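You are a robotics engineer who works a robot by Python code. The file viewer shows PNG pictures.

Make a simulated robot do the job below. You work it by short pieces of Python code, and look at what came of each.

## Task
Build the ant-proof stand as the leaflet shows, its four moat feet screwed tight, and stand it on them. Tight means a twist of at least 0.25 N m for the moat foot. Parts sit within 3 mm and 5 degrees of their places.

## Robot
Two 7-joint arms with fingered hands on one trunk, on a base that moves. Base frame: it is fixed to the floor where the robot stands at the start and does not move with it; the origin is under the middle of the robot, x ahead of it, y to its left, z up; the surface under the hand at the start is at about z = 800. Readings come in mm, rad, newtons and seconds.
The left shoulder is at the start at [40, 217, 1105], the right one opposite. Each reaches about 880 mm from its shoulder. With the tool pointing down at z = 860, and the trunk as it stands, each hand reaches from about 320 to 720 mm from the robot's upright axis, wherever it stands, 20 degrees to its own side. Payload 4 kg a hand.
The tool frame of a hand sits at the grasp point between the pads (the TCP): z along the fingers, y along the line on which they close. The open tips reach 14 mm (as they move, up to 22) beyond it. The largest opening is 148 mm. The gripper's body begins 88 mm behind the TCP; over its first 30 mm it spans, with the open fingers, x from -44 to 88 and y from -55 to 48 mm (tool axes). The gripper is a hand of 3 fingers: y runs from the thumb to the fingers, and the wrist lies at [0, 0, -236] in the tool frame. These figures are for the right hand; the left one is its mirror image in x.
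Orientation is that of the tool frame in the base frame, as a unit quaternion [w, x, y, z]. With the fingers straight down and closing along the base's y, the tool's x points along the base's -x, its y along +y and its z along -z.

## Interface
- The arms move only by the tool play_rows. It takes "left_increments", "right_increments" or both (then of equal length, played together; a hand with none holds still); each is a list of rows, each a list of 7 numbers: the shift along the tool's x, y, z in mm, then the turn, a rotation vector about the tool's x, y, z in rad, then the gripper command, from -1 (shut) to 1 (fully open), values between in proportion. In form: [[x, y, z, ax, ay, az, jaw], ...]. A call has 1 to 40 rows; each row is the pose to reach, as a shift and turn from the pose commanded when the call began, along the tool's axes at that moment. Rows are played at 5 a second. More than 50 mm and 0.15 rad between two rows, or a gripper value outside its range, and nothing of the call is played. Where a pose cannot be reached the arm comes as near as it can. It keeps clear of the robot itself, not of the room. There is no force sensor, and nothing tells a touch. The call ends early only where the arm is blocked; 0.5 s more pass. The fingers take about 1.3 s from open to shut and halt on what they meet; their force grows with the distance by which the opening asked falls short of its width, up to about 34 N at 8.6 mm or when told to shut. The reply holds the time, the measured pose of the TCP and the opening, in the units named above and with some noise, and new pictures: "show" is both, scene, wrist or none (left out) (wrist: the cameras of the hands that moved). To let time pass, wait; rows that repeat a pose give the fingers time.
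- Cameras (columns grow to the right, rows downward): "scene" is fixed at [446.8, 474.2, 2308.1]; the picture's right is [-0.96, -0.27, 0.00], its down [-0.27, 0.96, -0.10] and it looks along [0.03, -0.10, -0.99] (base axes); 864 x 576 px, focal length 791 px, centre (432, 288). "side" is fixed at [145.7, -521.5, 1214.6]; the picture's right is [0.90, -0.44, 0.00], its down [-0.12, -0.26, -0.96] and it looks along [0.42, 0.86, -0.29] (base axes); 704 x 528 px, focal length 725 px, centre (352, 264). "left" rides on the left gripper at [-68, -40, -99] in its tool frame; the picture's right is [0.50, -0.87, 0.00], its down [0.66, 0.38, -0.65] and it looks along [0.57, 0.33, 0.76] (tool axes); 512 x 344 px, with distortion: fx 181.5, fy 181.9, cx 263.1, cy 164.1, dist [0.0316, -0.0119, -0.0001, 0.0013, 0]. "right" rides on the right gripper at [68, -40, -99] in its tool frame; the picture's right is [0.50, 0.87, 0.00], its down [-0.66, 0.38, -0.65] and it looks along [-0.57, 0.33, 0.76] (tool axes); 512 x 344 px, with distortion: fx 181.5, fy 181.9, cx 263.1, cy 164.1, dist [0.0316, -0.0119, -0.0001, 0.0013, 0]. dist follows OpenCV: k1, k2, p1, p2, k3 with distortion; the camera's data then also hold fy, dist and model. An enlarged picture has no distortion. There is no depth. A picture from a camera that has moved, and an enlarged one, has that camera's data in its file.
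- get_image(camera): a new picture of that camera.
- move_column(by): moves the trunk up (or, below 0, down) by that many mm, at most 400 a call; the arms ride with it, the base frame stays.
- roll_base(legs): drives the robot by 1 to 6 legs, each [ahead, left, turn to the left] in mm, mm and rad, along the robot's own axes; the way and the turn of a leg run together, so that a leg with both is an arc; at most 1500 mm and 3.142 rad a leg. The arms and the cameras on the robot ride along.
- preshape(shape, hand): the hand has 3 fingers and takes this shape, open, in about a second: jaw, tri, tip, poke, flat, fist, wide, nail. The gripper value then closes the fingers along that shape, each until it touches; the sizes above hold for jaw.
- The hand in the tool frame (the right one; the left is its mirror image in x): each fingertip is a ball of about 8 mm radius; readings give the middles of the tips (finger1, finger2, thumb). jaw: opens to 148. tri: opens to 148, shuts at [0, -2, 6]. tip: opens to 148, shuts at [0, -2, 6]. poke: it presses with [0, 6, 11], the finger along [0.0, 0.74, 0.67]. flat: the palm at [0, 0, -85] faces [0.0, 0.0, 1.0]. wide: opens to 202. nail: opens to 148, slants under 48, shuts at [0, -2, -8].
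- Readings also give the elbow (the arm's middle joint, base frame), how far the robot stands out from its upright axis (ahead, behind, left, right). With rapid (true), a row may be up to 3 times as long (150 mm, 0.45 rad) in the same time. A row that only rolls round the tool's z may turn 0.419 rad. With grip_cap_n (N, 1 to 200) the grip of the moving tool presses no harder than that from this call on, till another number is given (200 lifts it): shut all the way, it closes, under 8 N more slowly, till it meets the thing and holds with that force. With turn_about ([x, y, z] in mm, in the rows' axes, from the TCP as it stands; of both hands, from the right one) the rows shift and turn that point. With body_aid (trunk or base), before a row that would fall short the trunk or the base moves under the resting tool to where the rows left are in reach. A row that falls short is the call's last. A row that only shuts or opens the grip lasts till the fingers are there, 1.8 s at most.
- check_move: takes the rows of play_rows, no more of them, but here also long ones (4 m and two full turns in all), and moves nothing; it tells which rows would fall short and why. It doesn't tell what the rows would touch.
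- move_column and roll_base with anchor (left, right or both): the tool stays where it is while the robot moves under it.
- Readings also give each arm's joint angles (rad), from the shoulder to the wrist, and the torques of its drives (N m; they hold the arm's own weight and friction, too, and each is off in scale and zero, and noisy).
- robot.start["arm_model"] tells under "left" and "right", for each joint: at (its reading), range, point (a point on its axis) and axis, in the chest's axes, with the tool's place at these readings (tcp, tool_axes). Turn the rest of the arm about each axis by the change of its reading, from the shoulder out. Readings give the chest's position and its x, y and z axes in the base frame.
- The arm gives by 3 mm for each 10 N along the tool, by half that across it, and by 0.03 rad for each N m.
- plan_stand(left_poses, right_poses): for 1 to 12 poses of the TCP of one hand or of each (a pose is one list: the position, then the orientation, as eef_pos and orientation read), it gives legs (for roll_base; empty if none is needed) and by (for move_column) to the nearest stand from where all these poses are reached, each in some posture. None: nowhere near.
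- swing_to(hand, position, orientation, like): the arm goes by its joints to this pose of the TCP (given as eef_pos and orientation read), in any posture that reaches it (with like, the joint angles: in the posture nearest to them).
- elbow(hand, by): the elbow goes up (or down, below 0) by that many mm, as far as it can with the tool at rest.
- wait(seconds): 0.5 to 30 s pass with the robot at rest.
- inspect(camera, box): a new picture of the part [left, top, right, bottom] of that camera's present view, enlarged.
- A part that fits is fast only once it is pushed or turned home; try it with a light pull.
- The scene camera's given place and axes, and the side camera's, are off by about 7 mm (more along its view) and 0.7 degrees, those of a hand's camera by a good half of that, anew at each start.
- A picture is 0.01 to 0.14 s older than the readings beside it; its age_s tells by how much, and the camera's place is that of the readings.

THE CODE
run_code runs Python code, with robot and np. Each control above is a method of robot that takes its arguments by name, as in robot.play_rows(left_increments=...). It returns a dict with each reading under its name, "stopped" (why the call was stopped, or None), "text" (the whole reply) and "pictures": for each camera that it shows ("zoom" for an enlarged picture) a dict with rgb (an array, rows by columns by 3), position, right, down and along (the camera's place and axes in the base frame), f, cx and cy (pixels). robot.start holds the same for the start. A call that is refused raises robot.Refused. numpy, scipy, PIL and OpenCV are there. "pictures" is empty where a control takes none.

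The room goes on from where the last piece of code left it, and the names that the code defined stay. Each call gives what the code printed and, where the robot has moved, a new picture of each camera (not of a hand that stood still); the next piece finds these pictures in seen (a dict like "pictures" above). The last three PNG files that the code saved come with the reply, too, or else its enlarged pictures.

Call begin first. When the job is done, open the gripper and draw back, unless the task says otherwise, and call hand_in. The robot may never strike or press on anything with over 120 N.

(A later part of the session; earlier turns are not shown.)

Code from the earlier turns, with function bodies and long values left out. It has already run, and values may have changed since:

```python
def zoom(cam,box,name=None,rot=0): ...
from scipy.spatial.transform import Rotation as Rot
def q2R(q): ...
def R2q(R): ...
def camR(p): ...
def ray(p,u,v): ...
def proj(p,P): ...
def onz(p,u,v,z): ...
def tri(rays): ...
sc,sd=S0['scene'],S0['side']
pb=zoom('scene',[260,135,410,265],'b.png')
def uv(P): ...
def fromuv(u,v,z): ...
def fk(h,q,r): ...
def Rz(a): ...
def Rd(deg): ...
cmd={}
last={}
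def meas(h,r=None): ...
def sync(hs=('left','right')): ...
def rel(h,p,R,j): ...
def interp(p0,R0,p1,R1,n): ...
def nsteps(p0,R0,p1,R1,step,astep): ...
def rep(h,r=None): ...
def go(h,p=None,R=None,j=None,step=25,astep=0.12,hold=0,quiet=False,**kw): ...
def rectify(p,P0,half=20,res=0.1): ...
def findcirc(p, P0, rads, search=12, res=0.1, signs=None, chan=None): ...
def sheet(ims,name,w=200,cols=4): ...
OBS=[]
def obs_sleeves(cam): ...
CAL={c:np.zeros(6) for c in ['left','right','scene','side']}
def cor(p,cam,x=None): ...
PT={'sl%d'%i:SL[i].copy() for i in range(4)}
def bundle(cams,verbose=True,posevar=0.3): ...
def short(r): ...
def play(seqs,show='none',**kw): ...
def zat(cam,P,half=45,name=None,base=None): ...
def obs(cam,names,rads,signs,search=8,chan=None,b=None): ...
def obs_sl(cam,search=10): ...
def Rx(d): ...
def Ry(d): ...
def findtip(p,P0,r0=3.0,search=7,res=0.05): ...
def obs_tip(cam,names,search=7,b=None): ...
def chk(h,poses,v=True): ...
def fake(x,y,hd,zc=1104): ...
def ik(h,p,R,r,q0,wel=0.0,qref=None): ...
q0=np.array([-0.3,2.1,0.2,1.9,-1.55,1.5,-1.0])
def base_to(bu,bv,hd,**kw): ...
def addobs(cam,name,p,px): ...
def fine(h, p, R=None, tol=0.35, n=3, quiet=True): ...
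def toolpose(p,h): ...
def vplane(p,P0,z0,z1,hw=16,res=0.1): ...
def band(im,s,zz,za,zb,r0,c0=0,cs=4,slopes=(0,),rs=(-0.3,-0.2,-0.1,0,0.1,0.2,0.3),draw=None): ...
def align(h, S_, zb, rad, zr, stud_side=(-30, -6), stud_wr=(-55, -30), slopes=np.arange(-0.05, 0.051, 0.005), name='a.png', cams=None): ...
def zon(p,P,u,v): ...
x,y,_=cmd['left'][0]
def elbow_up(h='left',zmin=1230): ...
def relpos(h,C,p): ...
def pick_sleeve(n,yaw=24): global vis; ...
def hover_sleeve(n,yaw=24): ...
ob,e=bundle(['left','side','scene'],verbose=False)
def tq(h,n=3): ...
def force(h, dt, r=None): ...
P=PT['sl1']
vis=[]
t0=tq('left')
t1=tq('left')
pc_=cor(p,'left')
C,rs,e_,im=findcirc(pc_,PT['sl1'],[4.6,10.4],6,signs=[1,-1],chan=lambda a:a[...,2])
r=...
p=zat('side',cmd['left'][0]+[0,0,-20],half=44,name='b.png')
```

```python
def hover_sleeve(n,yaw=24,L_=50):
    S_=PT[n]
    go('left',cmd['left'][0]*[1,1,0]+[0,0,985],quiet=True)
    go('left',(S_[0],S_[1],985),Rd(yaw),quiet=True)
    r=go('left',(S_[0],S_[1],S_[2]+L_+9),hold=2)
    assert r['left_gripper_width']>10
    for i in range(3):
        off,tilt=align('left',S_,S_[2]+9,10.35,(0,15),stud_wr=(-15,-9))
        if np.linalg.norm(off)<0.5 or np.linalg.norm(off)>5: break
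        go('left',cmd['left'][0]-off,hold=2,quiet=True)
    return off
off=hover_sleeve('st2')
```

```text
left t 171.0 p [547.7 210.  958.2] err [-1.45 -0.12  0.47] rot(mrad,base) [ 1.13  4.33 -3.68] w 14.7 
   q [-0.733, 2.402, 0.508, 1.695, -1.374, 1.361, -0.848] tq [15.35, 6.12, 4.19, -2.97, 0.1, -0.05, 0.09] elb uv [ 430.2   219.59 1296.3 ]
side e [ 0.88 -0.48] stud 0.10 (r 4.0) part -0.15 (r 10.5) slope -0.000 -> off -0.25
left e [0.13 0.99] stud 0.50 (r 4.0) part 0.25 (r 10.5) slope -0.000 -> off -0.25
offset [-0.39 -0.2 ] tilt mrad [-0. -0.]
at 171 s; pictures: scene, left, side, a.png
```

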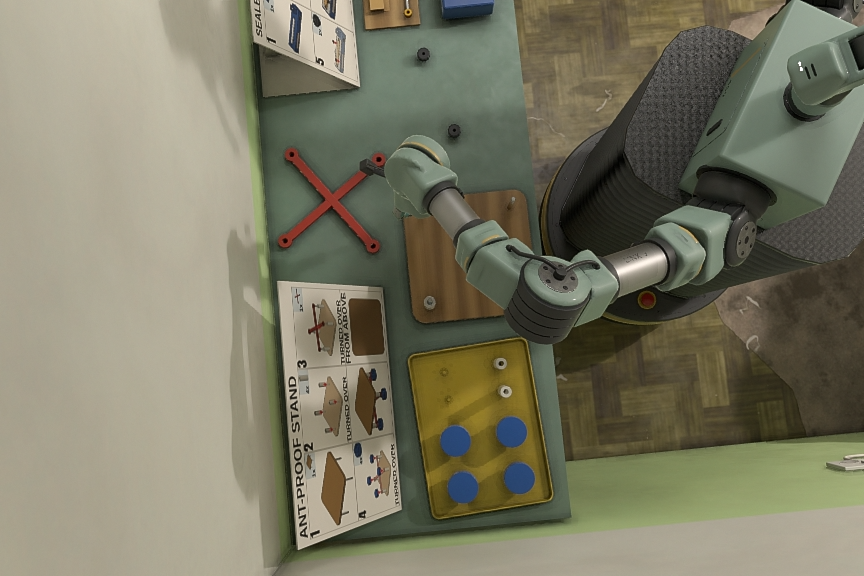

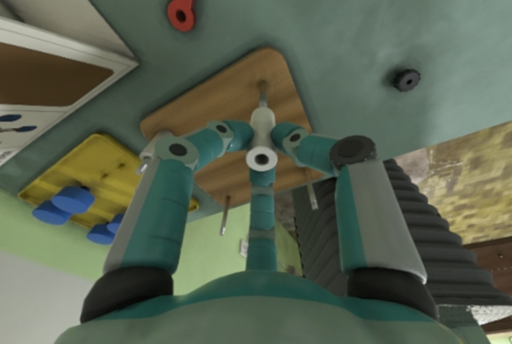

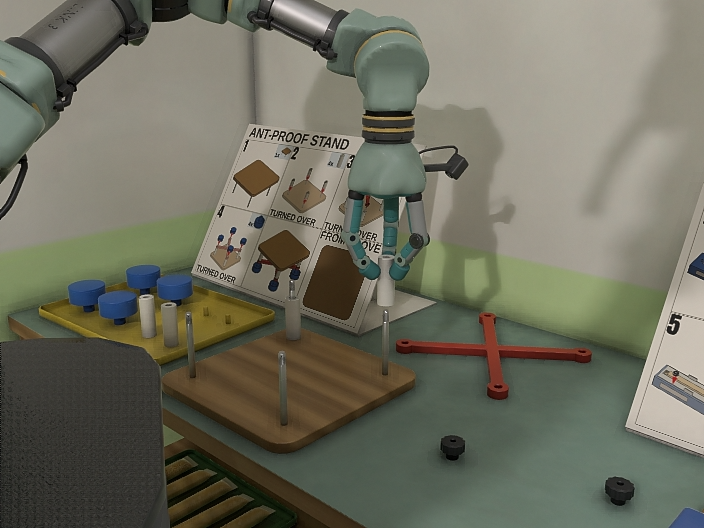

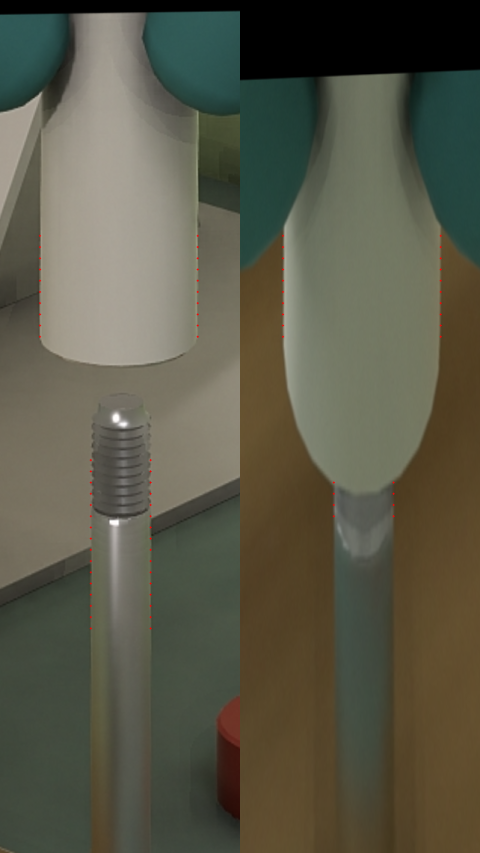

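```python
def insert_sleeve(off,L_=50,name='b.png'):
    t0=tq('left',2); x,y,z=cmd['left'][0]-off*0.7
    for zz,st in [(z-7,4),(z-14,2),(z-22,4),(z-45,6),(812.5+L_+10,6),(812.5+L_+0.5,3)]:
        r=go('left',(x,y,zz),step=st,quiet=True); F=force('left',np.array(r['left_joint torques'])-t0)
        print(round(zz,1),np.array(r['left_eef_pos'])-cmd['left'][0],r['left_gripper_width'],F)
        if F[2]>7 and zz>870 or r.get('bad'): print('resistance'); return False
    go('left',j=-0.35,hold=2,quiet=True)
    zat('side',(x,y,850),half=44,name=name)
    go('left',(x,y,960),step=20,quiet=True); return True
def pick_sleeve(n,yaw=24):
    global vis
    P=PT[n]; elbow_up()
    go('left',(P[0],P[1],965),Rd(yaw),j=-0.35,quiet=True)
    go('left',(P[0],P[1],885),quiet=True)
    go('left',(P[0],P[1],855),step=10,hold=2)
    for i in range(2):
        p=zoom('left',[220,130,306,188]); C,rs,e_,im=findcirc(cor(p,'left'),P,[4.6,10.4],6,signs=[1,-1],chan=lambda a:a[...,2])
        pt,R=toolpose(p,'left'); d=R.T@(C-pt); print('rel tool',d,rs)
        d=R@np.array([d[0]-REF[0],d[1]-REF[1],0])
        if np.linalg.norm(d)<0.8 or np.linalg.norm(d)>4: break
        go('left',cmd['left'][0]+d,hold=2,quiet=True)
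    t0=tq('left',1)
    r=go('left',j=-1,hold=2,grip_cap_n=15,quiet=True)
    for i in range(4):
        r=go('left',cmd['left'][0]+[0,0,5],step=2.5,quiet=True)
        print(r['left_gripper_width'],r['left_fingertips'],force('left',np.array(r['left_joint torques'])-t0))
    assert r['left_gripper_width']>10
    zat('side',cmd['left'][0]+[0,0,-20],half=44,name='c.png')
REF=(Rd(24).T@np.array([0.83,-0.76,0]))[:2]
if insert_sleeve(off):
    pick_sleeve('sl2'); off=hover_sleeve('st3')
```

```text
950.7 [-0.83  1.34  1.17] 15.4 [-0.2  -0.19  1.2 ]
943.7 [ 0.07  0.54 -0.63] 15.4 [-0.39 -0.2   0.36]
935.7 [ 0.37  0.34 -0.33] 15.4 [-0.37  0.02  1.31]
912.7 [-1.43 -0.66  0.07] 15.4 [-0.49 -0.15  1.24]
872.5 [-0.03  0.44 -0.1 ] 15.4 [-0.17 -0.03  0.21]
863.0 [-0.53  0.64  0.  ] 15.9 [ 0.49 -0.27  3.03]
left t 189.8 p [330.8 443.2 856.6] err [-0.96  0.26  1.6 ] rot(mrad,base) [ 1.13  4.33 -3.68] w 48.0 
   q [0.574, 2.002, -0.983, 2.126, -1.789, 1.279, -1.112] tq [1.91, 12.2, 4.31, -1.16, 0.05, -0.16, 0.11] elb uv [ 262.59  447.28 1222.4 ]
rel tool [-0.87 -1.28 -6.67] [np.float64(4.6330428476479195), np.float64(10.524032592835603)]
16.4 [[-12.8, 8.1, 5.6], [13.3, 7.2, 4.6], [0.1, -14.4, 4.8]] [-0.17  0.43  0.64]
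16.4 [[-12.8, 8.1, 5.6], [13.3, 7.2, 4.6], [0.1, -14.4, 4.8]] [ 0.48 -0.07 -0.44]
15.7 [[-14.0, 7.9, 6.6], [12.5, 7.0, 4.9], [0.1, -14.4, 4.8]] [ 0.58  0.14 -1.77]
15.7 [[-14.0, 7.9, 6.6], [12.5, 7.0, 4.9], [0.1, -14.4, 4.8]] [ 0.39 -0.01 -1.21]
left t 202.2 p [389.1 151.7 958.8] err [-1.76  3.04  1.27] rot(mrad,base) [-0.83  3.91 -1.72] w 15.9 
   q [-0.524, 2.368, 0.546, 2.33, -1.461, 1.218, -0.244] tq [11.41, 5.71, 3.31, -2.33, 0.06, -0.03, 0.04] elb uv [ 393.27  253.19 1326.5 ]
side e [ 0.94 -0.34] stud -0.20 (r 4.0) part -1.55 (r 10.5) slope -0.000 -> off -1.35
left e [0.12 0.99] stud 0.50 (r 4.1) part 0.75 (r 10.7) slope 0.020 -> off 0.25
offset [-1.29  0.41] tilt mrad [ 6.94 19.3 ]
side e [ 0.94 -0.34] stud -0.20 (r 4.0) part 0.05 (r 10.5) slope -0.000 -> off 0.25
left e [0.16 0.99] stud -0.60 (r 4.1) part -1.70 (r 10.7) slope 0.020 -> off -1.10
offset [-0.13 -1.09] tilt mrad [ 6.89 19.16]
side e [ 0.94 -0.34] stud -0.20 (r 4.0) part 0.25 (r 10.5) slope -0.000 -> off 0.45
left e [0.14 0.99] stud -3.90 (r 4.3) part -0.55 (r 10.7) slope 0.020 -> off 3.35
offset [1.61 3.16] tilt mrad [ 6.92 19.22]
at 206 s; pictures: scene, left, side, b.png, c.png, a.png
```

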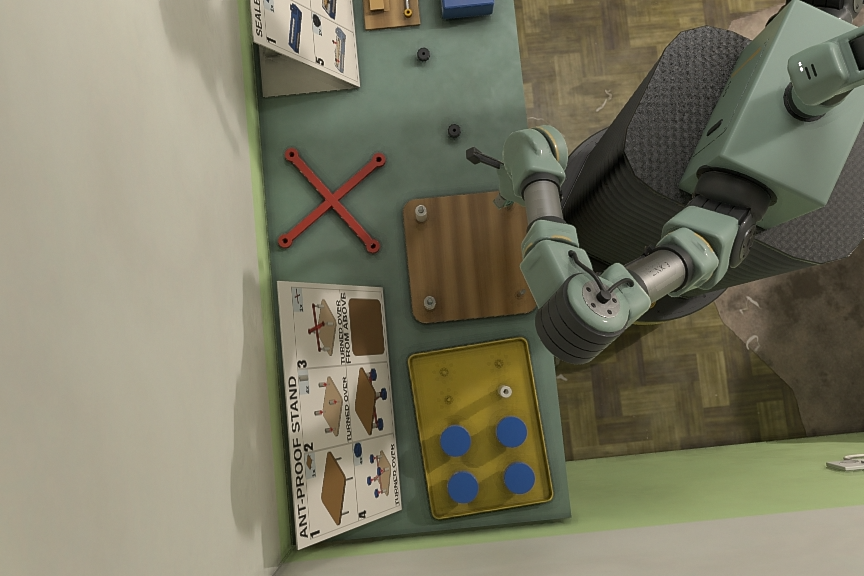

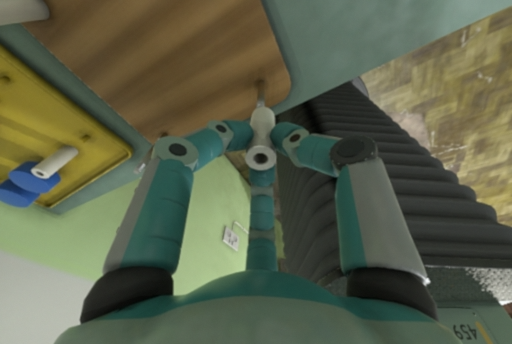

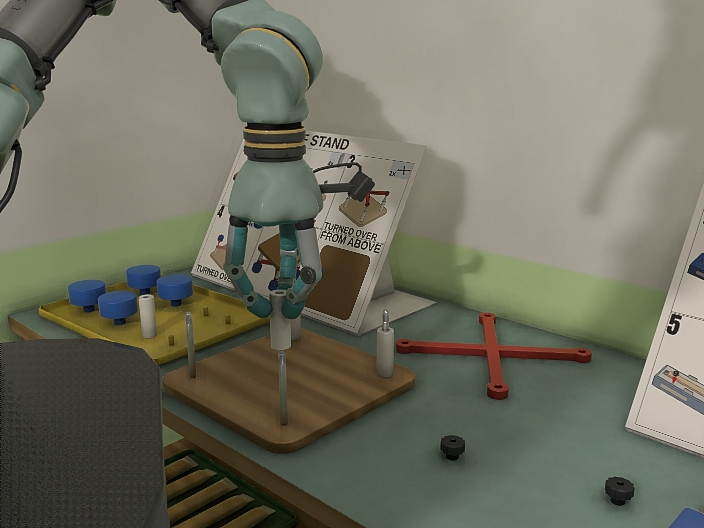

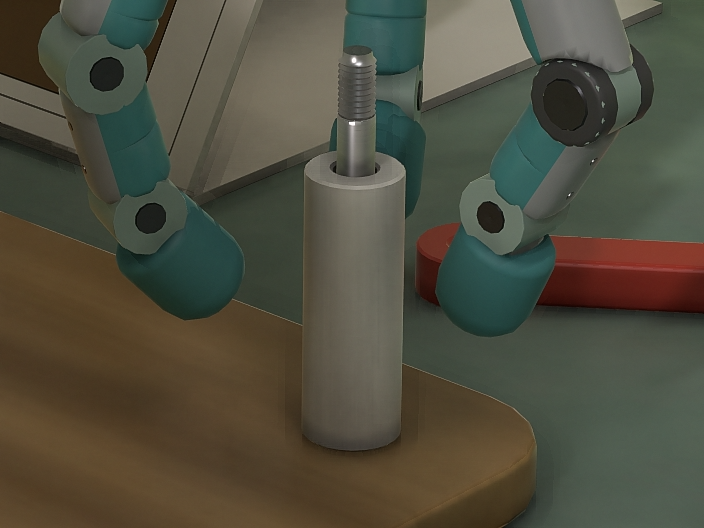

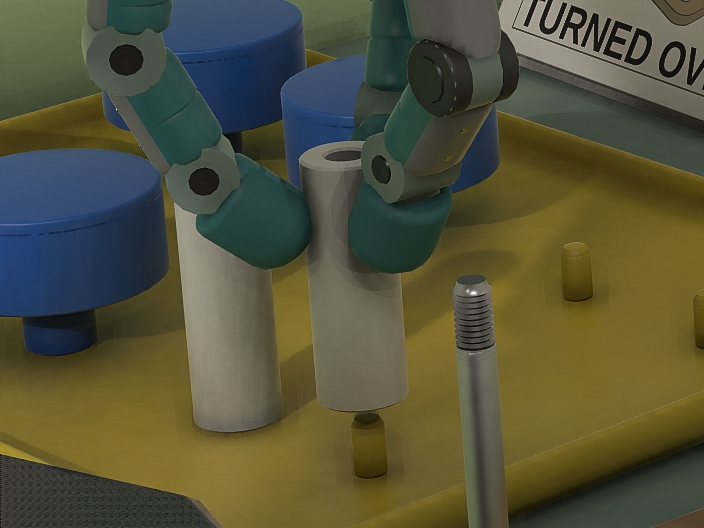

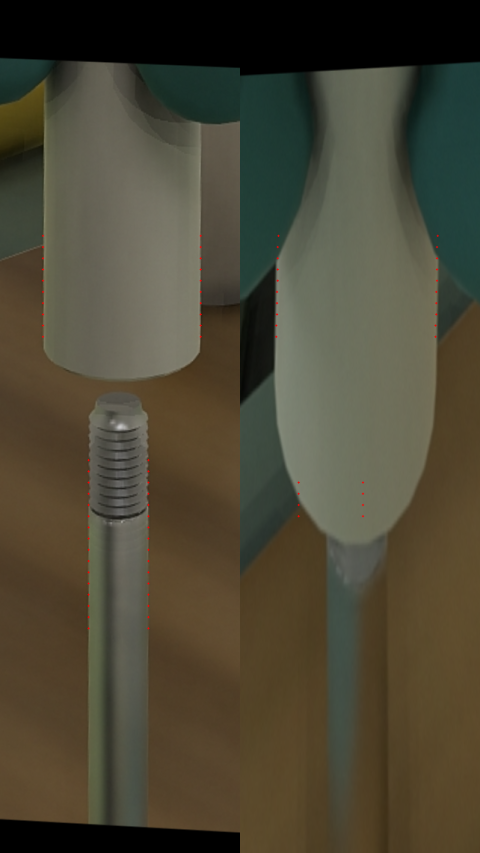

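```python
go('left',cmd['left'][0]+off,hold=2)
off,tilt=align('left',PT['st3'],PT['st3'][2]+9,10.35,(0,15),stud_wr=(-45,-19))
```

```text
left t 207.4 p [391.1 148.8 959.6] err [-1.17 -0.54  2.07] rot(mrad,base) [-0.83  3.91 -1.72] w 15.7 
   q [-0.527, 2.372, 0.546, 2.323, -1.457, 1.218, -0.248] tq [11.38, 5.58, 3.7, -2.3, 0.09, -0.07, 0.09] elb uv [ 393.73  249.82 1324.5 ]
side e [ 0.94 -0.34] stud -0.20 (r 4.0) part 0.34 (r 10.5) slope -0.005 -> off 0.54
left e [0.13 0.99] stud 0.50 (r 4.0) part 0.34 (r 10.7) slope 0.015 -> off -0.16
offset [ 0.49 -0.23] tilt mrad [ 0.12 15.11]
at 207 s; pictures: scene, side, a.png
```

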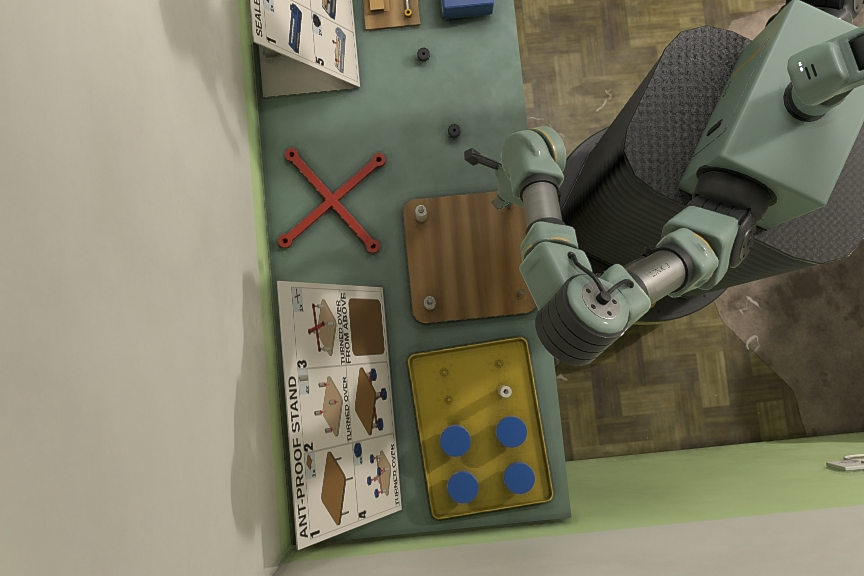

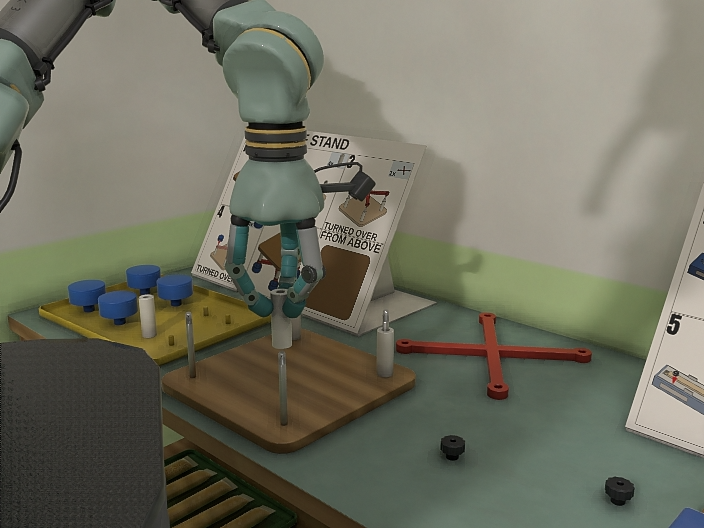

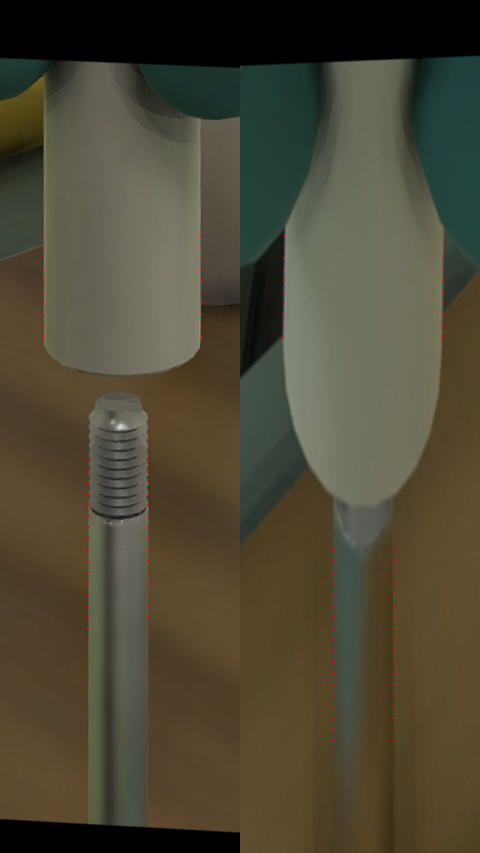

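```python
def hover_sleeve(n,yaw=24,L_=50):
    S_=PT[n]
    go('left',cmd['left'][0]*[1,1,0]+[0,0,985],quiet=True)
    go('left',(S_[0],S_[1],985),Rd(yaw),quiet=True)
    r=go('left',(S_[0],S_[1],S_[2]+L_+9),hold=2)
    assert r['left_gripper_width']>10
    for i in range(2):
        off,tilt=align('left',S_,S_[2]+9,10.35,(0,15),stud_wr=(-35,-14))
        if np.linalg.norm(off)<0.6 or np.linalg.norm(off)>4 or i==1: break
        go('left',cmd['left'][0]-off,hold=2,quiet=True)
    return off
if insert_sleeve(off):
    pick_sleeve('sl3'); off=hover_sleeve('st0')
```

```text
950.5 [-1.53  1.1   1.47] 15.7 [-0.05 -0.2   0.94]
943.5 [-0.73  0.    0.47] 15.5 [-0.17 -0.22  0.51]
935.5 [-2.13 -0.1   0.47] 15.8 [-0.52  0.05  1.73]
912.5 [-0.63  1.4   1.57] 16.6 [-1.04 -2.22 -0.09]
872.5 [-1.03 -0.1   1.9 ] 16.1 [ 0.17 -0.36 -0.27]
863.0 [-1.13 -0.6   2.5 ] 16.1 [-0.2  -1.4   0.95]
left t 226.5 p [310.6 490.  857.6] err [ 0.34 -0.31  2.6 ] rot(mrad,base) [-0.83  3.91 -1.72] w 48.3 
   q [0.644, 2.065, -1.129, 2.033, -1.709, 1.218, -1.292] tq [0.88, 12.0, 4.29, -1.54, 0.0, -0.2, 0.13] elb uv [ 235.02  454.92 1231.3 ]
rel tool [-0.22  0.02 -5.9 ] [np.float64(4.671318455647813), np.float64(10.519302225752632)]
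rel tool [-1.48 -1.95 -7.66] [np.float64(4.6229891133816485), np.float64(10.437367576065098)]
19.5 [[-10.3, 6.3, 4.8], [13.8, 7.5, 5.1], [-0.2, -17.4, 5.1]] [-0.14  0.37  0.27]
19.5 [[-10.3, 6.3, 4.8], [13.8, 7.5, 5.1], [-0.2, -17.4, 5.1]] [ 0.45  0.09 -1.27]
19.5 [[-10.3, 6.3, 4.8], [14.2, 6.8, 5.2], [-0.2, -17.4, 5.1]] [ 0.24 -0.44 -1.95]
19.5 [[-10.3, 6.3, 4.8], [14.2, 6.8, 5.2], [-0.2, -17.4, 5.1]] [ 0.84 -0.09 -1.53]
left t 239.2 p [329.4 307.  959.5] err [ 0.16 -0.38  1.22] rot(mrad,base) [-0.83  3.91 -1.72] w 19.1 
   q [0.276, 2.049, -0.244, 2.403, -1.651, 1.52, -0.756] tq [3.77, 11.16, 4.01, -1.61, 0.14, -0.05, 0.15] elb uv [ 285.86  414.79 1269.9 ]
side e [ 0.98 -0.21] stud -0.00 (r 4.0) part -0.36 (r 10.5) slope -0.025 -> off -0.36
left e [0.13 0.99] stud 0.30 (r 4.0) part -0.41 (r 10.5) slope -0.025 -> off -0.71
offset [-0.51 -0.65] tilt mrad [-30.21 -21.34]
side e [ 0.98 -0.21] stud -0.00 (r 4.0) part -0.48 (r 10.5) slope -0.030 -> off -0.47
left e [0.12 0.99] stud 0.70 (r 4.0) part 0.57 (r 10.5) slope -0.030 -> off -0.12
offset [-0.5  -0.07] tilt mrad [-36.33 -25.99]
at 240 s; pictures: scene, left, side, b.png, c.png, a.png
```

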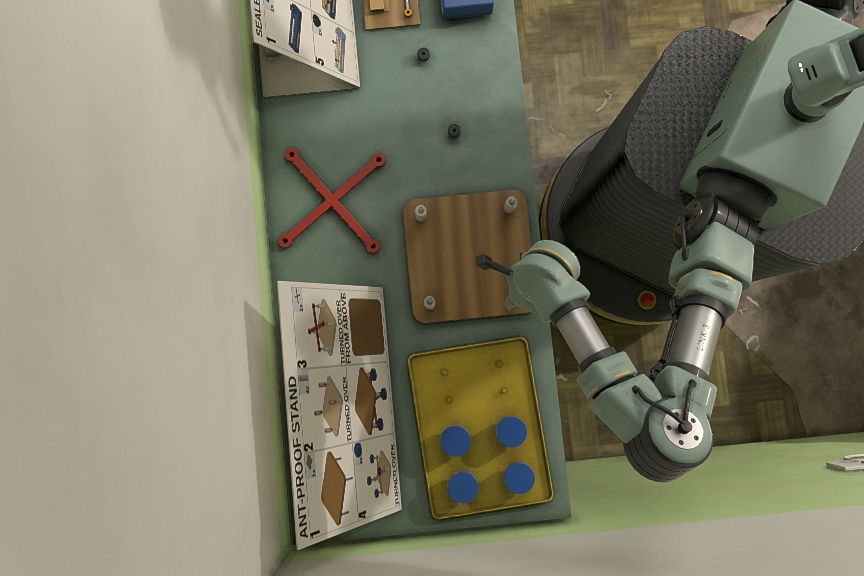

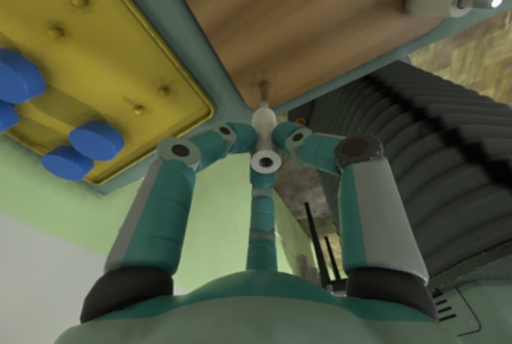

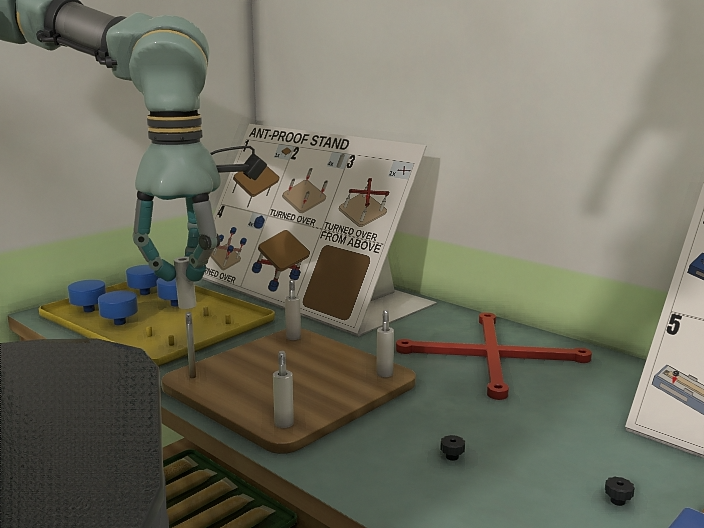

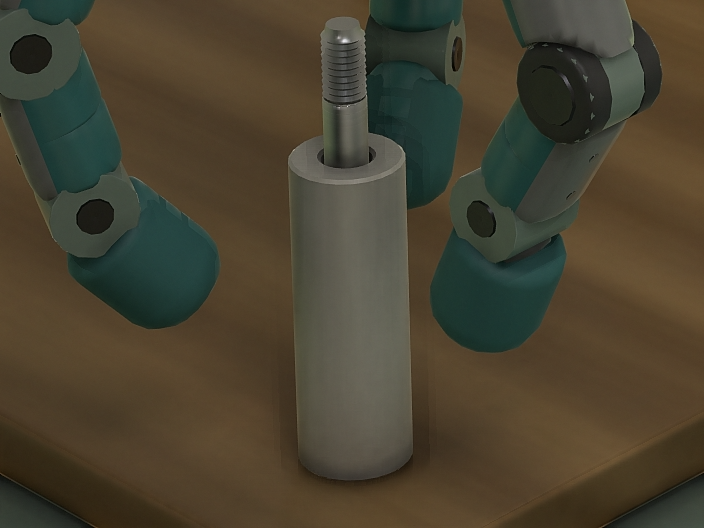

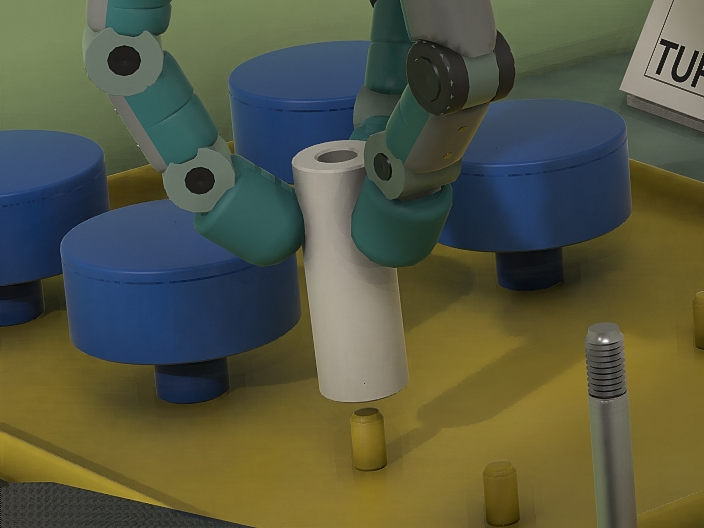

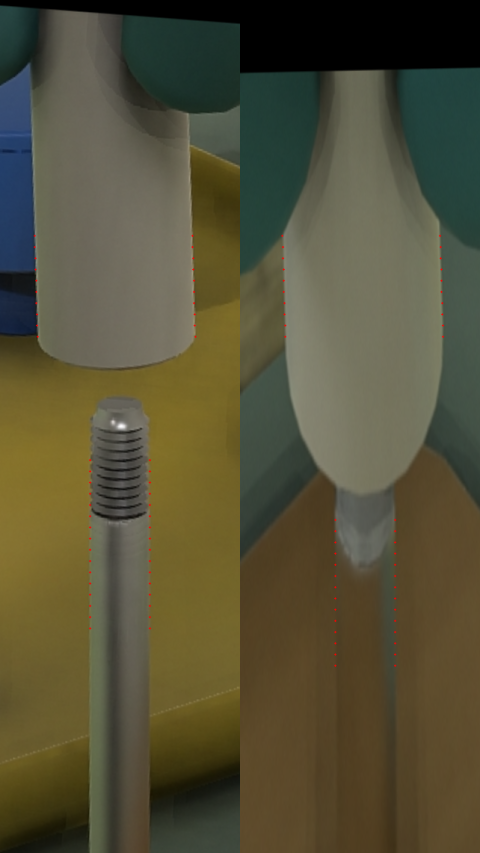

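```python
def turn_about(h,C,rv,**kw):
    p,R=cmd[h]; dR=Rot.from_rotvec(rv).as_matrix()
    return go(h,C+dR@(p-C),dR@R,**kw)
S_=PT['st0']
turn_about('left',S_+[0,0,9],[-0.024,0.033,0],hold=2)
off,tilt=align('left',S_,S_[2]+9,10.35,(0,15),stud_wr=(-20,-12))
```

```text
left t 240.6 p [331.  308.8 959.7] err [-0.4  -0.43  1.49] rot(mrad,base) [-3.95  1.94 -3.64] w 19.3 
   q [0.272, 2.042, -0.255, 2.365, -1.618, 1.532, -0.81] tq [3.7, 11.52, 3.81, -2.31, 0.27, 0.01, 0.08] elb uv [ 287.88  416.49 1266.5 ]
side e [ 0.98 -0.21] stud -0.00 (r 4.0) part -0.45 (r 10.5) slope -0.000 -> off -0.45
left e [0.07 1.  ] stud 0.10 (r 4.0) part -0.45 (r 10.7) slope -0.000 -> off -0.55
offset [-0.57 -0.51] tilt mrad [-0. -0.]
at 241 s; pictures: scene, side, a.png
```

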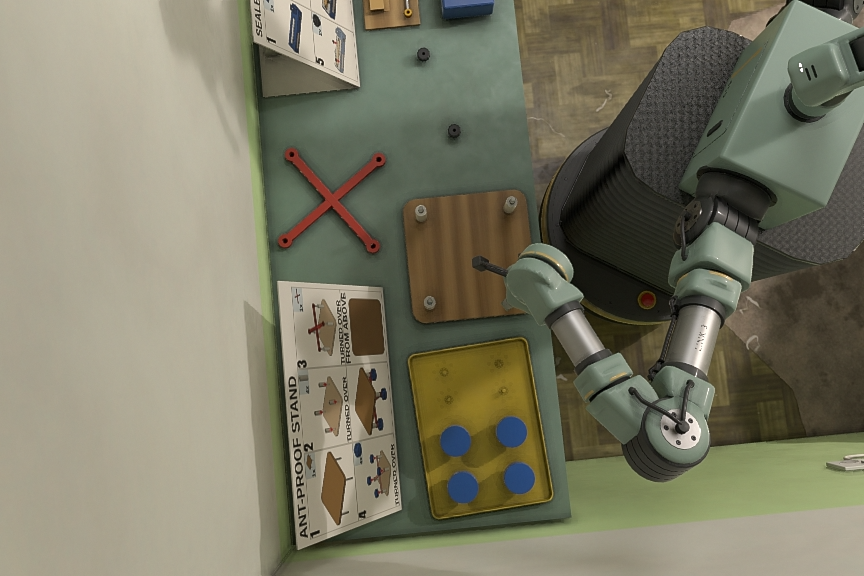

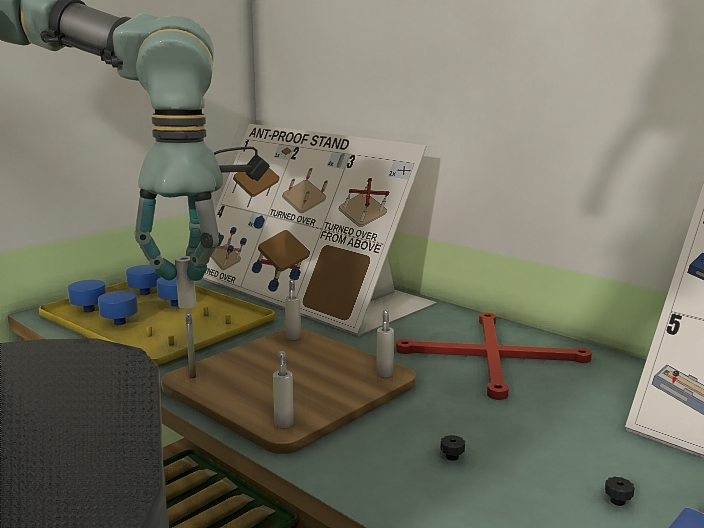

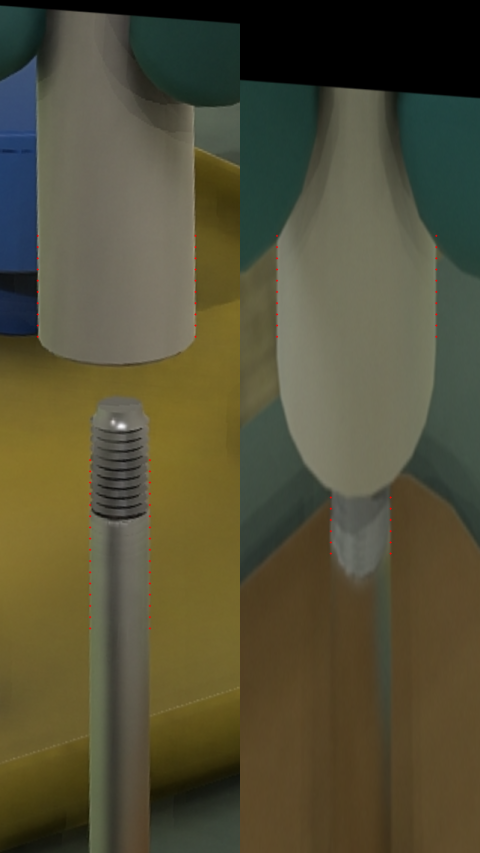

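```python
ok=insert_sleeve(off*1.3); print(ok)
if ok:
    go('left',(400,400,1000),Rd(24))
    scC,sdC=cor(sc,'scene'),cor(sd,'side')
    pcz=zoom('side',[380,300,610,410])
    pbc,pczc=cor(pb,'scene'),cor(pcz,'side')
    for n,a,b in [('cA',(625.5,108.5),(361,360.5)),('cB',(240,86),(617.5,253)),('cC',(210.5,468),(329,143.5)),('cD',(600,490),(77,226))]:
        P,e=tri([ray(pbc,*a),ray(pczc,*b)]); PT[n]=P; print(n,P,e)
    C=np.array([PT[n] for n in ['cA','cB','cC','cD']]); print(C.mean(0),[np.linalg.norm(C[i]-C[(i+1)%4]) for i in range(4)],np.degrees(np.arctan2(*(C[2]-C[0])[[1,0]])),np.degrees(np.arctan2(*(C[1]-C[3])[[1,0]])))
    zoom('side',[150,270,430,460],'a.png')
    zat('side',PT['cA'],half=44,name='c.png')
```

```text
951.2 [-0.62  0.21  1.49] 18.8 [-0.5   0.31  3.38]
944.2 [-1.02  0.21  0.79] 18.7 [ 0.09  0.26 -0.09]
936.2 [1.18 0.31 0.99] 18.7 [-0.67  0.24  2.48]
913.2 [-0.62  0.71  0.69] 18.7 [-0.63  0.2   3.12]
872.5 [-1.02  0.71  0.4 ] 18.7 [-0.04  0.21  2.01]
863.0 [-0.92  0.91  0.7 ] 18.7 [-0.1   0.11  1.73]
True
left t 253.8 p [ 398.4  398.8 1001.9] err [-1.6 -1.2  1.9] rot(mrad,base) [-2.79  3.5   0.23] w 48.0 
   q [0.199, 2.114, -0.272, 1.951, -1.562, 1.611, -1.25] tq [4.75, 14.1, 4.67, -2.93, 0.03, -0.09, 0.1] elb uv [ 287.54  400.31 1289.6 ]
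cA [660.   123.36 810.62] [0.55, 0.55]
cB [826.24 159.02 810.77] [0.6, 0.6]
cC [790.45 325.22 810.98] [0.37, 0.37]
cD [624.34 289.23 811.29] [0.37, 0.37]
[725.26 224.21 810.91] [np.float64(170.02261596042294), np.float64(170.00650336370924), np.float64(169.96803715251002), np.float64(169.66194131894375)] 57.12822702894199 -32.81729562339956
at 254 s; pictures: scene, left, side, b.png, a.png, c.png
```

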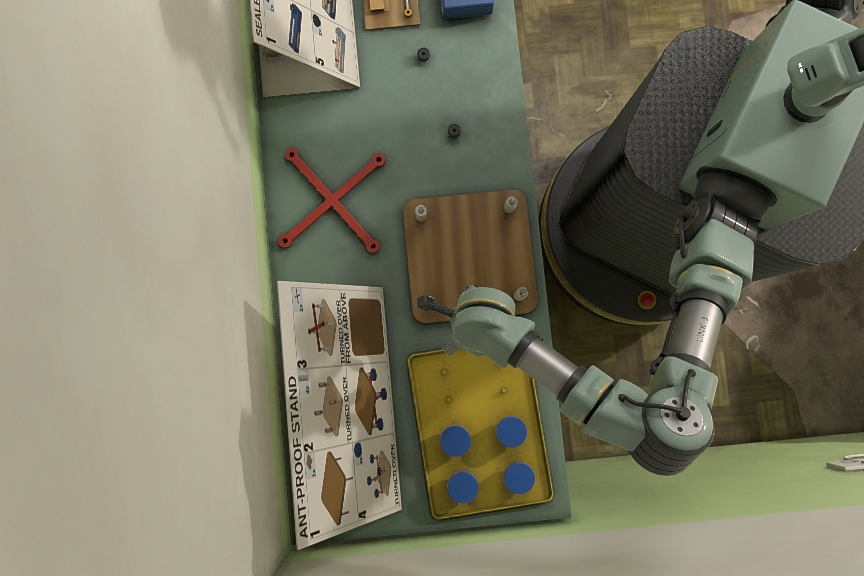

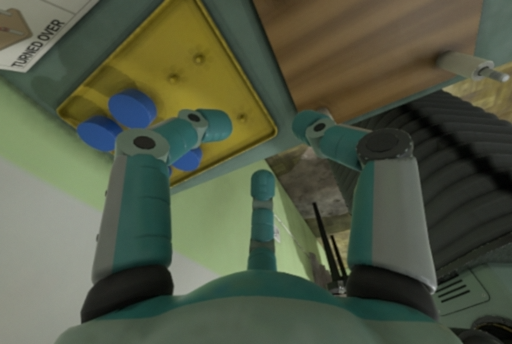

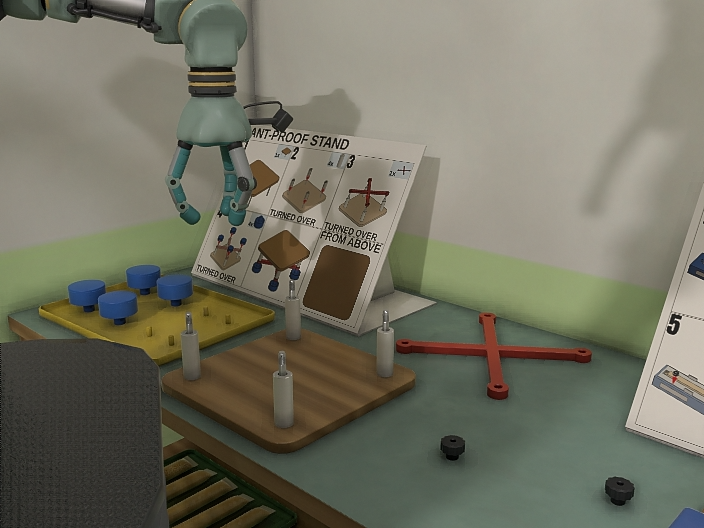

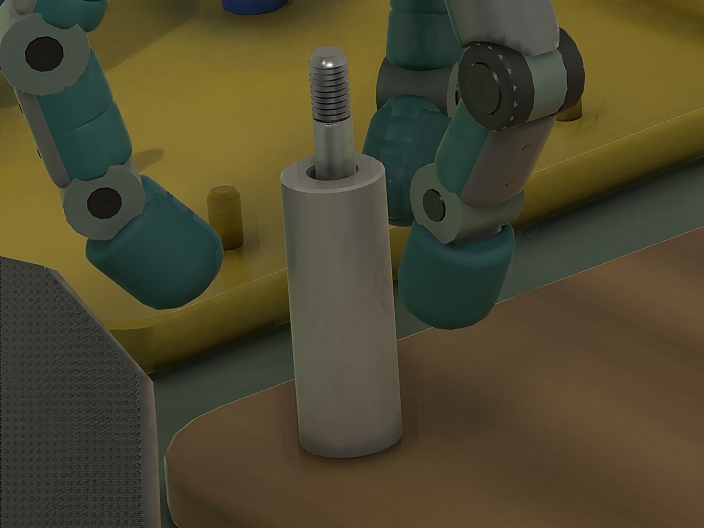

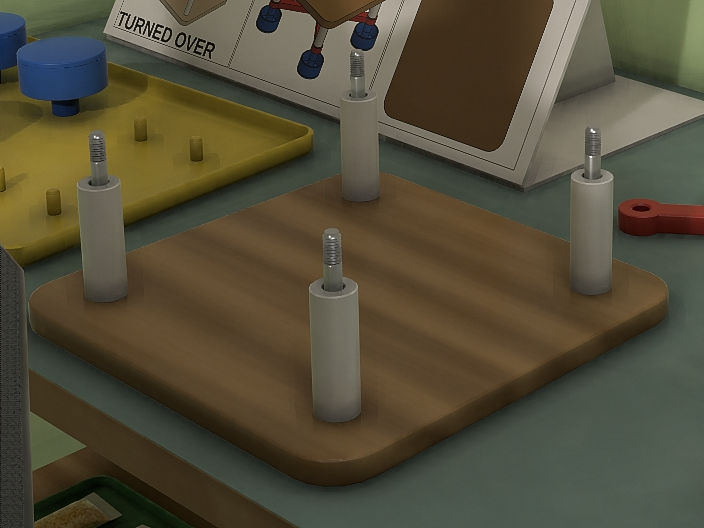

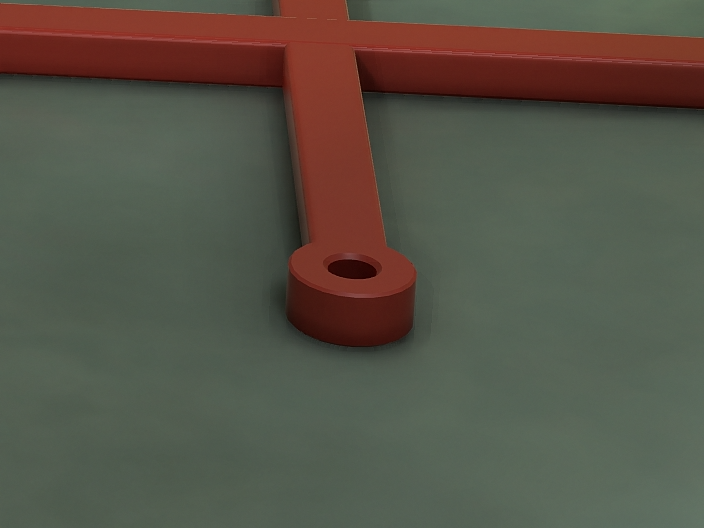

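```python
CC=C.mean(0); BC=np.mean([PT['st%d'%i] for i in range(4)],0); print(CC,BC,uv(CC),uv(BC))
yawC=12.15; dth=np.array([np.cos(np.radians(yawC+270)),np.sin(np.radians(yawC+270)),0])
T={'cross':(*(CC+13*dth)[:2],813),'crossup':(*(CC+13*dth)[:2],930),'board':(*(BC+13*dth)[:2],920),'boardlo':(*(BC+13*dth)[:2],880)}
for bu,bv,hd in [(55,-100,-15),(55,-100,-25),(50,-150,-20),(40,-100,-30),(50,-200,-10),(55,-60,-30)]:
    for zc in [1104,1050]:
        b=fromuv(bu,bv,0); r=fake(b[0],b[1],hd,zc); print(bu,bv,hd,zc)
        for n,P in T.items():
            q,e,pts,m=ik('left',np.array(P,float),Rd(15),r,q0)
            print('   ',n,'err %.1f'%e,'margin %.2f'%m[:6].min(),q,'elb',uv(pts[3]))
```

```text
[725.26 224.21 810.91] [439.34 258.73 898.96] [757.99 -41.34 810.91] [501.82  90.24 898.96]
55 -100 -15 1104
    cross err 0.0 margin 0.00 [-1.15  2.45  0.39  1.23 -1.11  1.09 -1.26] elb [ 561.51   78.69 1198.78]
    crossup err 0.0 margin 0.18 [-0.97  2.38  0.55  1.23 -1.36  1.46 -1.33] elb [ 543.69  110.86 1241.02]
    board err 0.0 margin 0.10 [ 0.11  2.05 -0.27  2.41 -1.71  1.33 -0.73] elb [ 406.78  315.52 1268.11]
    boardlo err 0.0 margin 0.09 [ 0.01  1.98 -0.29  2.43 -1.85  1.28 -0.63] elb [ 425.88  314.33 1243.74]
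55 -100 -15 1050
    cross err 0.0 margin 0.10 [-1.06  2.41  0.45  1.25 -1.23  1.25 -1.28] elb [ 552.98   96.24 1167.66]
    crossup err 0.0 margin 0.20 [-0.93  2.37  0.67  1.18 -1.5   1.67 -1.41] elb [ 537.98  117.34 1197.77]
    board err 0.0 margin 0.15 [ 0.21  2.11 -0.2   2.36 -1.58  1.47 -0.86] elb [ 383.2   318.34 1235.28]
    boardlo err 0.0 margin 0.11 [ 0.14  2.06 -0.26  2.4  -1.67  1.36 -0.76] elb [ 400.22  316.24 1220.71]
55 -100 -25 1104
    cross err 0.0 margin 0.20 [-0.95  2.23  0.18  1.4  -1.18  1.01 -1.17] elb [ 577.6    82.75 1214.29]
    crossup err 0.0 margin 0.40 [-0.71  2.16  0.31  1.4  -1.43  1.44 -1.26] elb [ 555.81  122.29 1247.95]
    board err 0.0 margin 0.03 [ 0.39  2.29 -0.78  2.48 -1.6   1.06 -0.75] elb [ 391.97  275.1  1320.86]
    boardlo err 0.0 margin 0.01 [ 0.3   2.21 -0.84  2.5  -1.76  0.96 -0.59] elb [ 421.46  269.52 1302.64]
55 -100 -25 1050
    cross err 0.0 margin 0.30 [-0.85  2.13  0.34  1.42 -1.42  1.28 -1.18] elb [ 568.58  117.3  1164.69]
    crossup err 0.0 margin 0.36 [-0.62  2.2   0.29  1.35 -1.43  1.57 -1.35] elb [ 544.55  120.51 1218.18]
    board err 0.0 margin 0.08 [ 0.53  2.32 -0.67  2.43 -1.49  1.32 -0.93] elb [ 361.04  293.44 1265.49]
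    boardlo err 0.0 margin 0.04 [ 0.43  2.3  -0.76  2.47 -1.56  1.12 -0.8 ] elb [ 382.47  279.86 1268.11]
50 -150 -20 1104
    cross err 0.0 margin 0.16 [-0.99  2.29  0.15  1.33 -1.05  1.   -1.33] elb [ 559.61   54.08 1215.17]
    crossup err 0.0 margin 0.37 [-0.77  2.19  0.35  1.33 -1.4   1.45 -1.38] elb [ 536.51   98.8  1245.73]
    board err 0.0 margin 0.12 [ 0.39  2.27 -0.8   2.4  -1.57  1.08 -0.94] elb [ 356.16  255.26 1316.06]
    boardlo err 0.0 margin 0.10 [ 0.3   2.21 -0.86  2.41 -1.7   0.96 -0.8 ] elb [ 383.5   250.64 1301.32]
50 -150 -20 1050
    cross err 0.0 margin 0.25 [-0.9   2.18  0.35  1.35 -1.37  1.28 -1.3 ] elb [ 548.9    93.01 1164.59]
    crossup err 0.0 margin 0.33 [-0.68  2.24  0.33  1.28 -1.4   1.58 -1.47] elb [ 525.87   95.84 1215.83]
    board err 0.0 margin 0.17 [ 0.5   2.32 -0.7   2.35 -1.48  1.31 -1.1 ] elb [ 325.8   264.98 1267.56]
    boardlo err 0.0 margin 0.13 [ 0.44  2.27 -0.78  2.39 -1.56  1.16 -0.98] elb [ 347.17  261.58 1259.79]
40 -100 -30 1104
    cross err 0.0 margin 0.25 [-0.9   2.01  0.29  1.39 -1.44  1.18 -1.16] elb [ 572.13  105.32 1185.6 ]
    crossup err 0.0 margin 0.51 [-0.58  2.06  0.2   1.39 -1.5   1.49 -1.29] elb [ 550.62  120.6  1238.17]
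    board err 0.0 margin 0.06 [ 0.55  2.33 -0.97  2.46 -1.61  1.11 -0.83] elb [ 376.19  273.05 1311.99]
    boardlo err 0.0 margin 0.04 [ 0.4   2.28 -1.03  2.47 -1.72  0.9  -0.66] elb [ 407.39  251.69 1313.38]
40 -100 -30 1050
    cross err 0.0 margin 0.42 [-0.73  2.02  0.24  1.41 -1.49  1.33 -1.21] elb [ 562.35  116.35 1155.49]
    crossup err 0.0 margin 0.45 [-0.49  2.11  0.17  1.34 -1.49  1.62 -1.38] elb [ 540.16  117.54 1209.34]
    board err 0.0 margin 0.11 [ 0.74  2.33 -0.84  2.4  -1.57  1.45 -1.  ] elb [ 351.35  298.7  1239.16]
    boardlo err 0.0 margin 0.07 [ 0.61  2.33 -0.94  2.44 -1.6   1.2  -0.88] elb [ 367.64  282.06 1252.19]
50 -200 -10 1104
    cross err 0.0 margin 0.01 [-1.15  2.41  0.33  1.18 -1.06  1.1  -1.48] elb [ 537.02   37.67 1195.72]
    crossup err 0.0 margin 0.20 [-0.95  2.35  0.47  1.17 -1.32  1.46 -1.54] elb [ 515.08   65.73 1240.28]
    board err 0.0 margin 0.24 [ 0.23  2.17 -0.58  2.28 -1.58  1.17 -1.09] elb [ 328.4   245.77 1298.01]
    boardlo err 0.0 margin 0.22 [ 0.14  2.12 -0.61  2.29 -1.67  1.06 -0.98] elb [ 350.31  244.34 1282.34]
50 -200 -10 1050
    cross err 0.0 margin 0.11 [-1.04  2.38  0.38  1.2  -1.17  1.25 -1.49] elb [ 526.26   52.2  1166.58]
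    crossup err 0.0 margin 0.23 [-0.91  2.33  0.59  1.12 -1.47  1.68 -1.61] elb [ 508.7    71.8  1196.58]
    board err 0.0 margin 0.28 [ 0.33  2.21 -0.5   2.23 -1.5   1.36 -1.23] elb [ 303.25  247.92 1257.01]
    boardlo err 0.0 margin 0.25 [ 0.26  2.18 -0.56  2.27 -1.55  1.21 -1.13] elb [ 321.27  245.88 1248.82]
55 -60 -30 1104
    cross err 0.0 margin 0.23 [-0.92  2.13  0.23  1.44 -1.32  1.07 -1.07] elb [ 590.5   107.56 1205.04]
    crossup err 0.0 margin 0.45 [-0.65  2.12  0.26  1.43 -1.46  1.45 -1.18] elb [ 569.34  137.22 1246.36]
    board err 3.5 margin 0.00 [ 0.4   2.29 -0.79  2.51 -1.6   1.07 -0.65] elb [ 420.03  286.58 1321.15]
    boardlo err 6.5 margin 0.00 [ 0.14  2.31 -0.82  2.51 -1.66  0.76 -0.48] elb [ 453.48  241.18 1335.73]
55 -60 -30 1050
    cross err 0.0 margin 0.36 [-0.79  2.09  0.3   1.45 -1.46  1.29 -1.1 ] elb [ 581.77  131.4  1163.55]
    crossup err 0.0 margin 0.40 [-0.55  2.17  0.24  1.39 -1.46  1.58 -1.28] elb [ 557.98  135.95 1216.88]
    board err 0.0 margin 0.04 [ 0.57  2.32 -0.67  2.48 -1.5   1.33 -0.81] elb [ 389.33  310.68 1262.29]
    boardlo err 1.5 margin 0.00 [ 0.45  2.31 -0.76  2.51 -1.57  1.13 -0.68] elb [ 410.02  293.15 1267.83]
at 254 s; pictures: none, as the robot has not moved
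```

```python
for a in [(571,520),(533,190),(515,10),(262,140),(295,545)]: print(uv(onz(scC,*a,799)))
go('left',(430,400,1010),Rd(24),quiet=True)
r=robot.move_column(by=-40); sync()
base_to(45,-55,-25)
G=CC+13*dth
if chk('left',[((G[0],G[1],930),Rd(yawC)),((G[0],G[1],812),Rd(yawC))]):
    go('left',(G[0]-60,G[1],970),Rd(yawC),j=0,quiet=True)
    go('left',(G[0],G[1],900),Rd(yawC),hold=2)
```

```text
[355.99 602.29 799.  ]
[366.74 -30.8  799.  ]
[ 367.55 -398.31  799.  ]
[ 888.62 -175.24  799.  ]
[875.46 604.99 799.  ]
base None [59.5, -38.3, -0.438] [513.0, 276.0, 605.0, 336.0]
[727.99 211.5  812.  ] every row is in reach
left t 263.0 p [727.6 213.3 898.1] err [-0.39  1.8  -1.9 ] rot(mrad,base) [1.99 0.21 2.41] w 73.3 
   q [-0.756, 2.264, 0.316, 1.337, -1.335, 1.422, -1.304] tq [14.75, 8.79, 3.71, -2.86, 0.06, -0.21, 0.14] elb uv [ 550.87  126.97 1219.1 ]
at 263 s; pictures: scene, right, left, side
```

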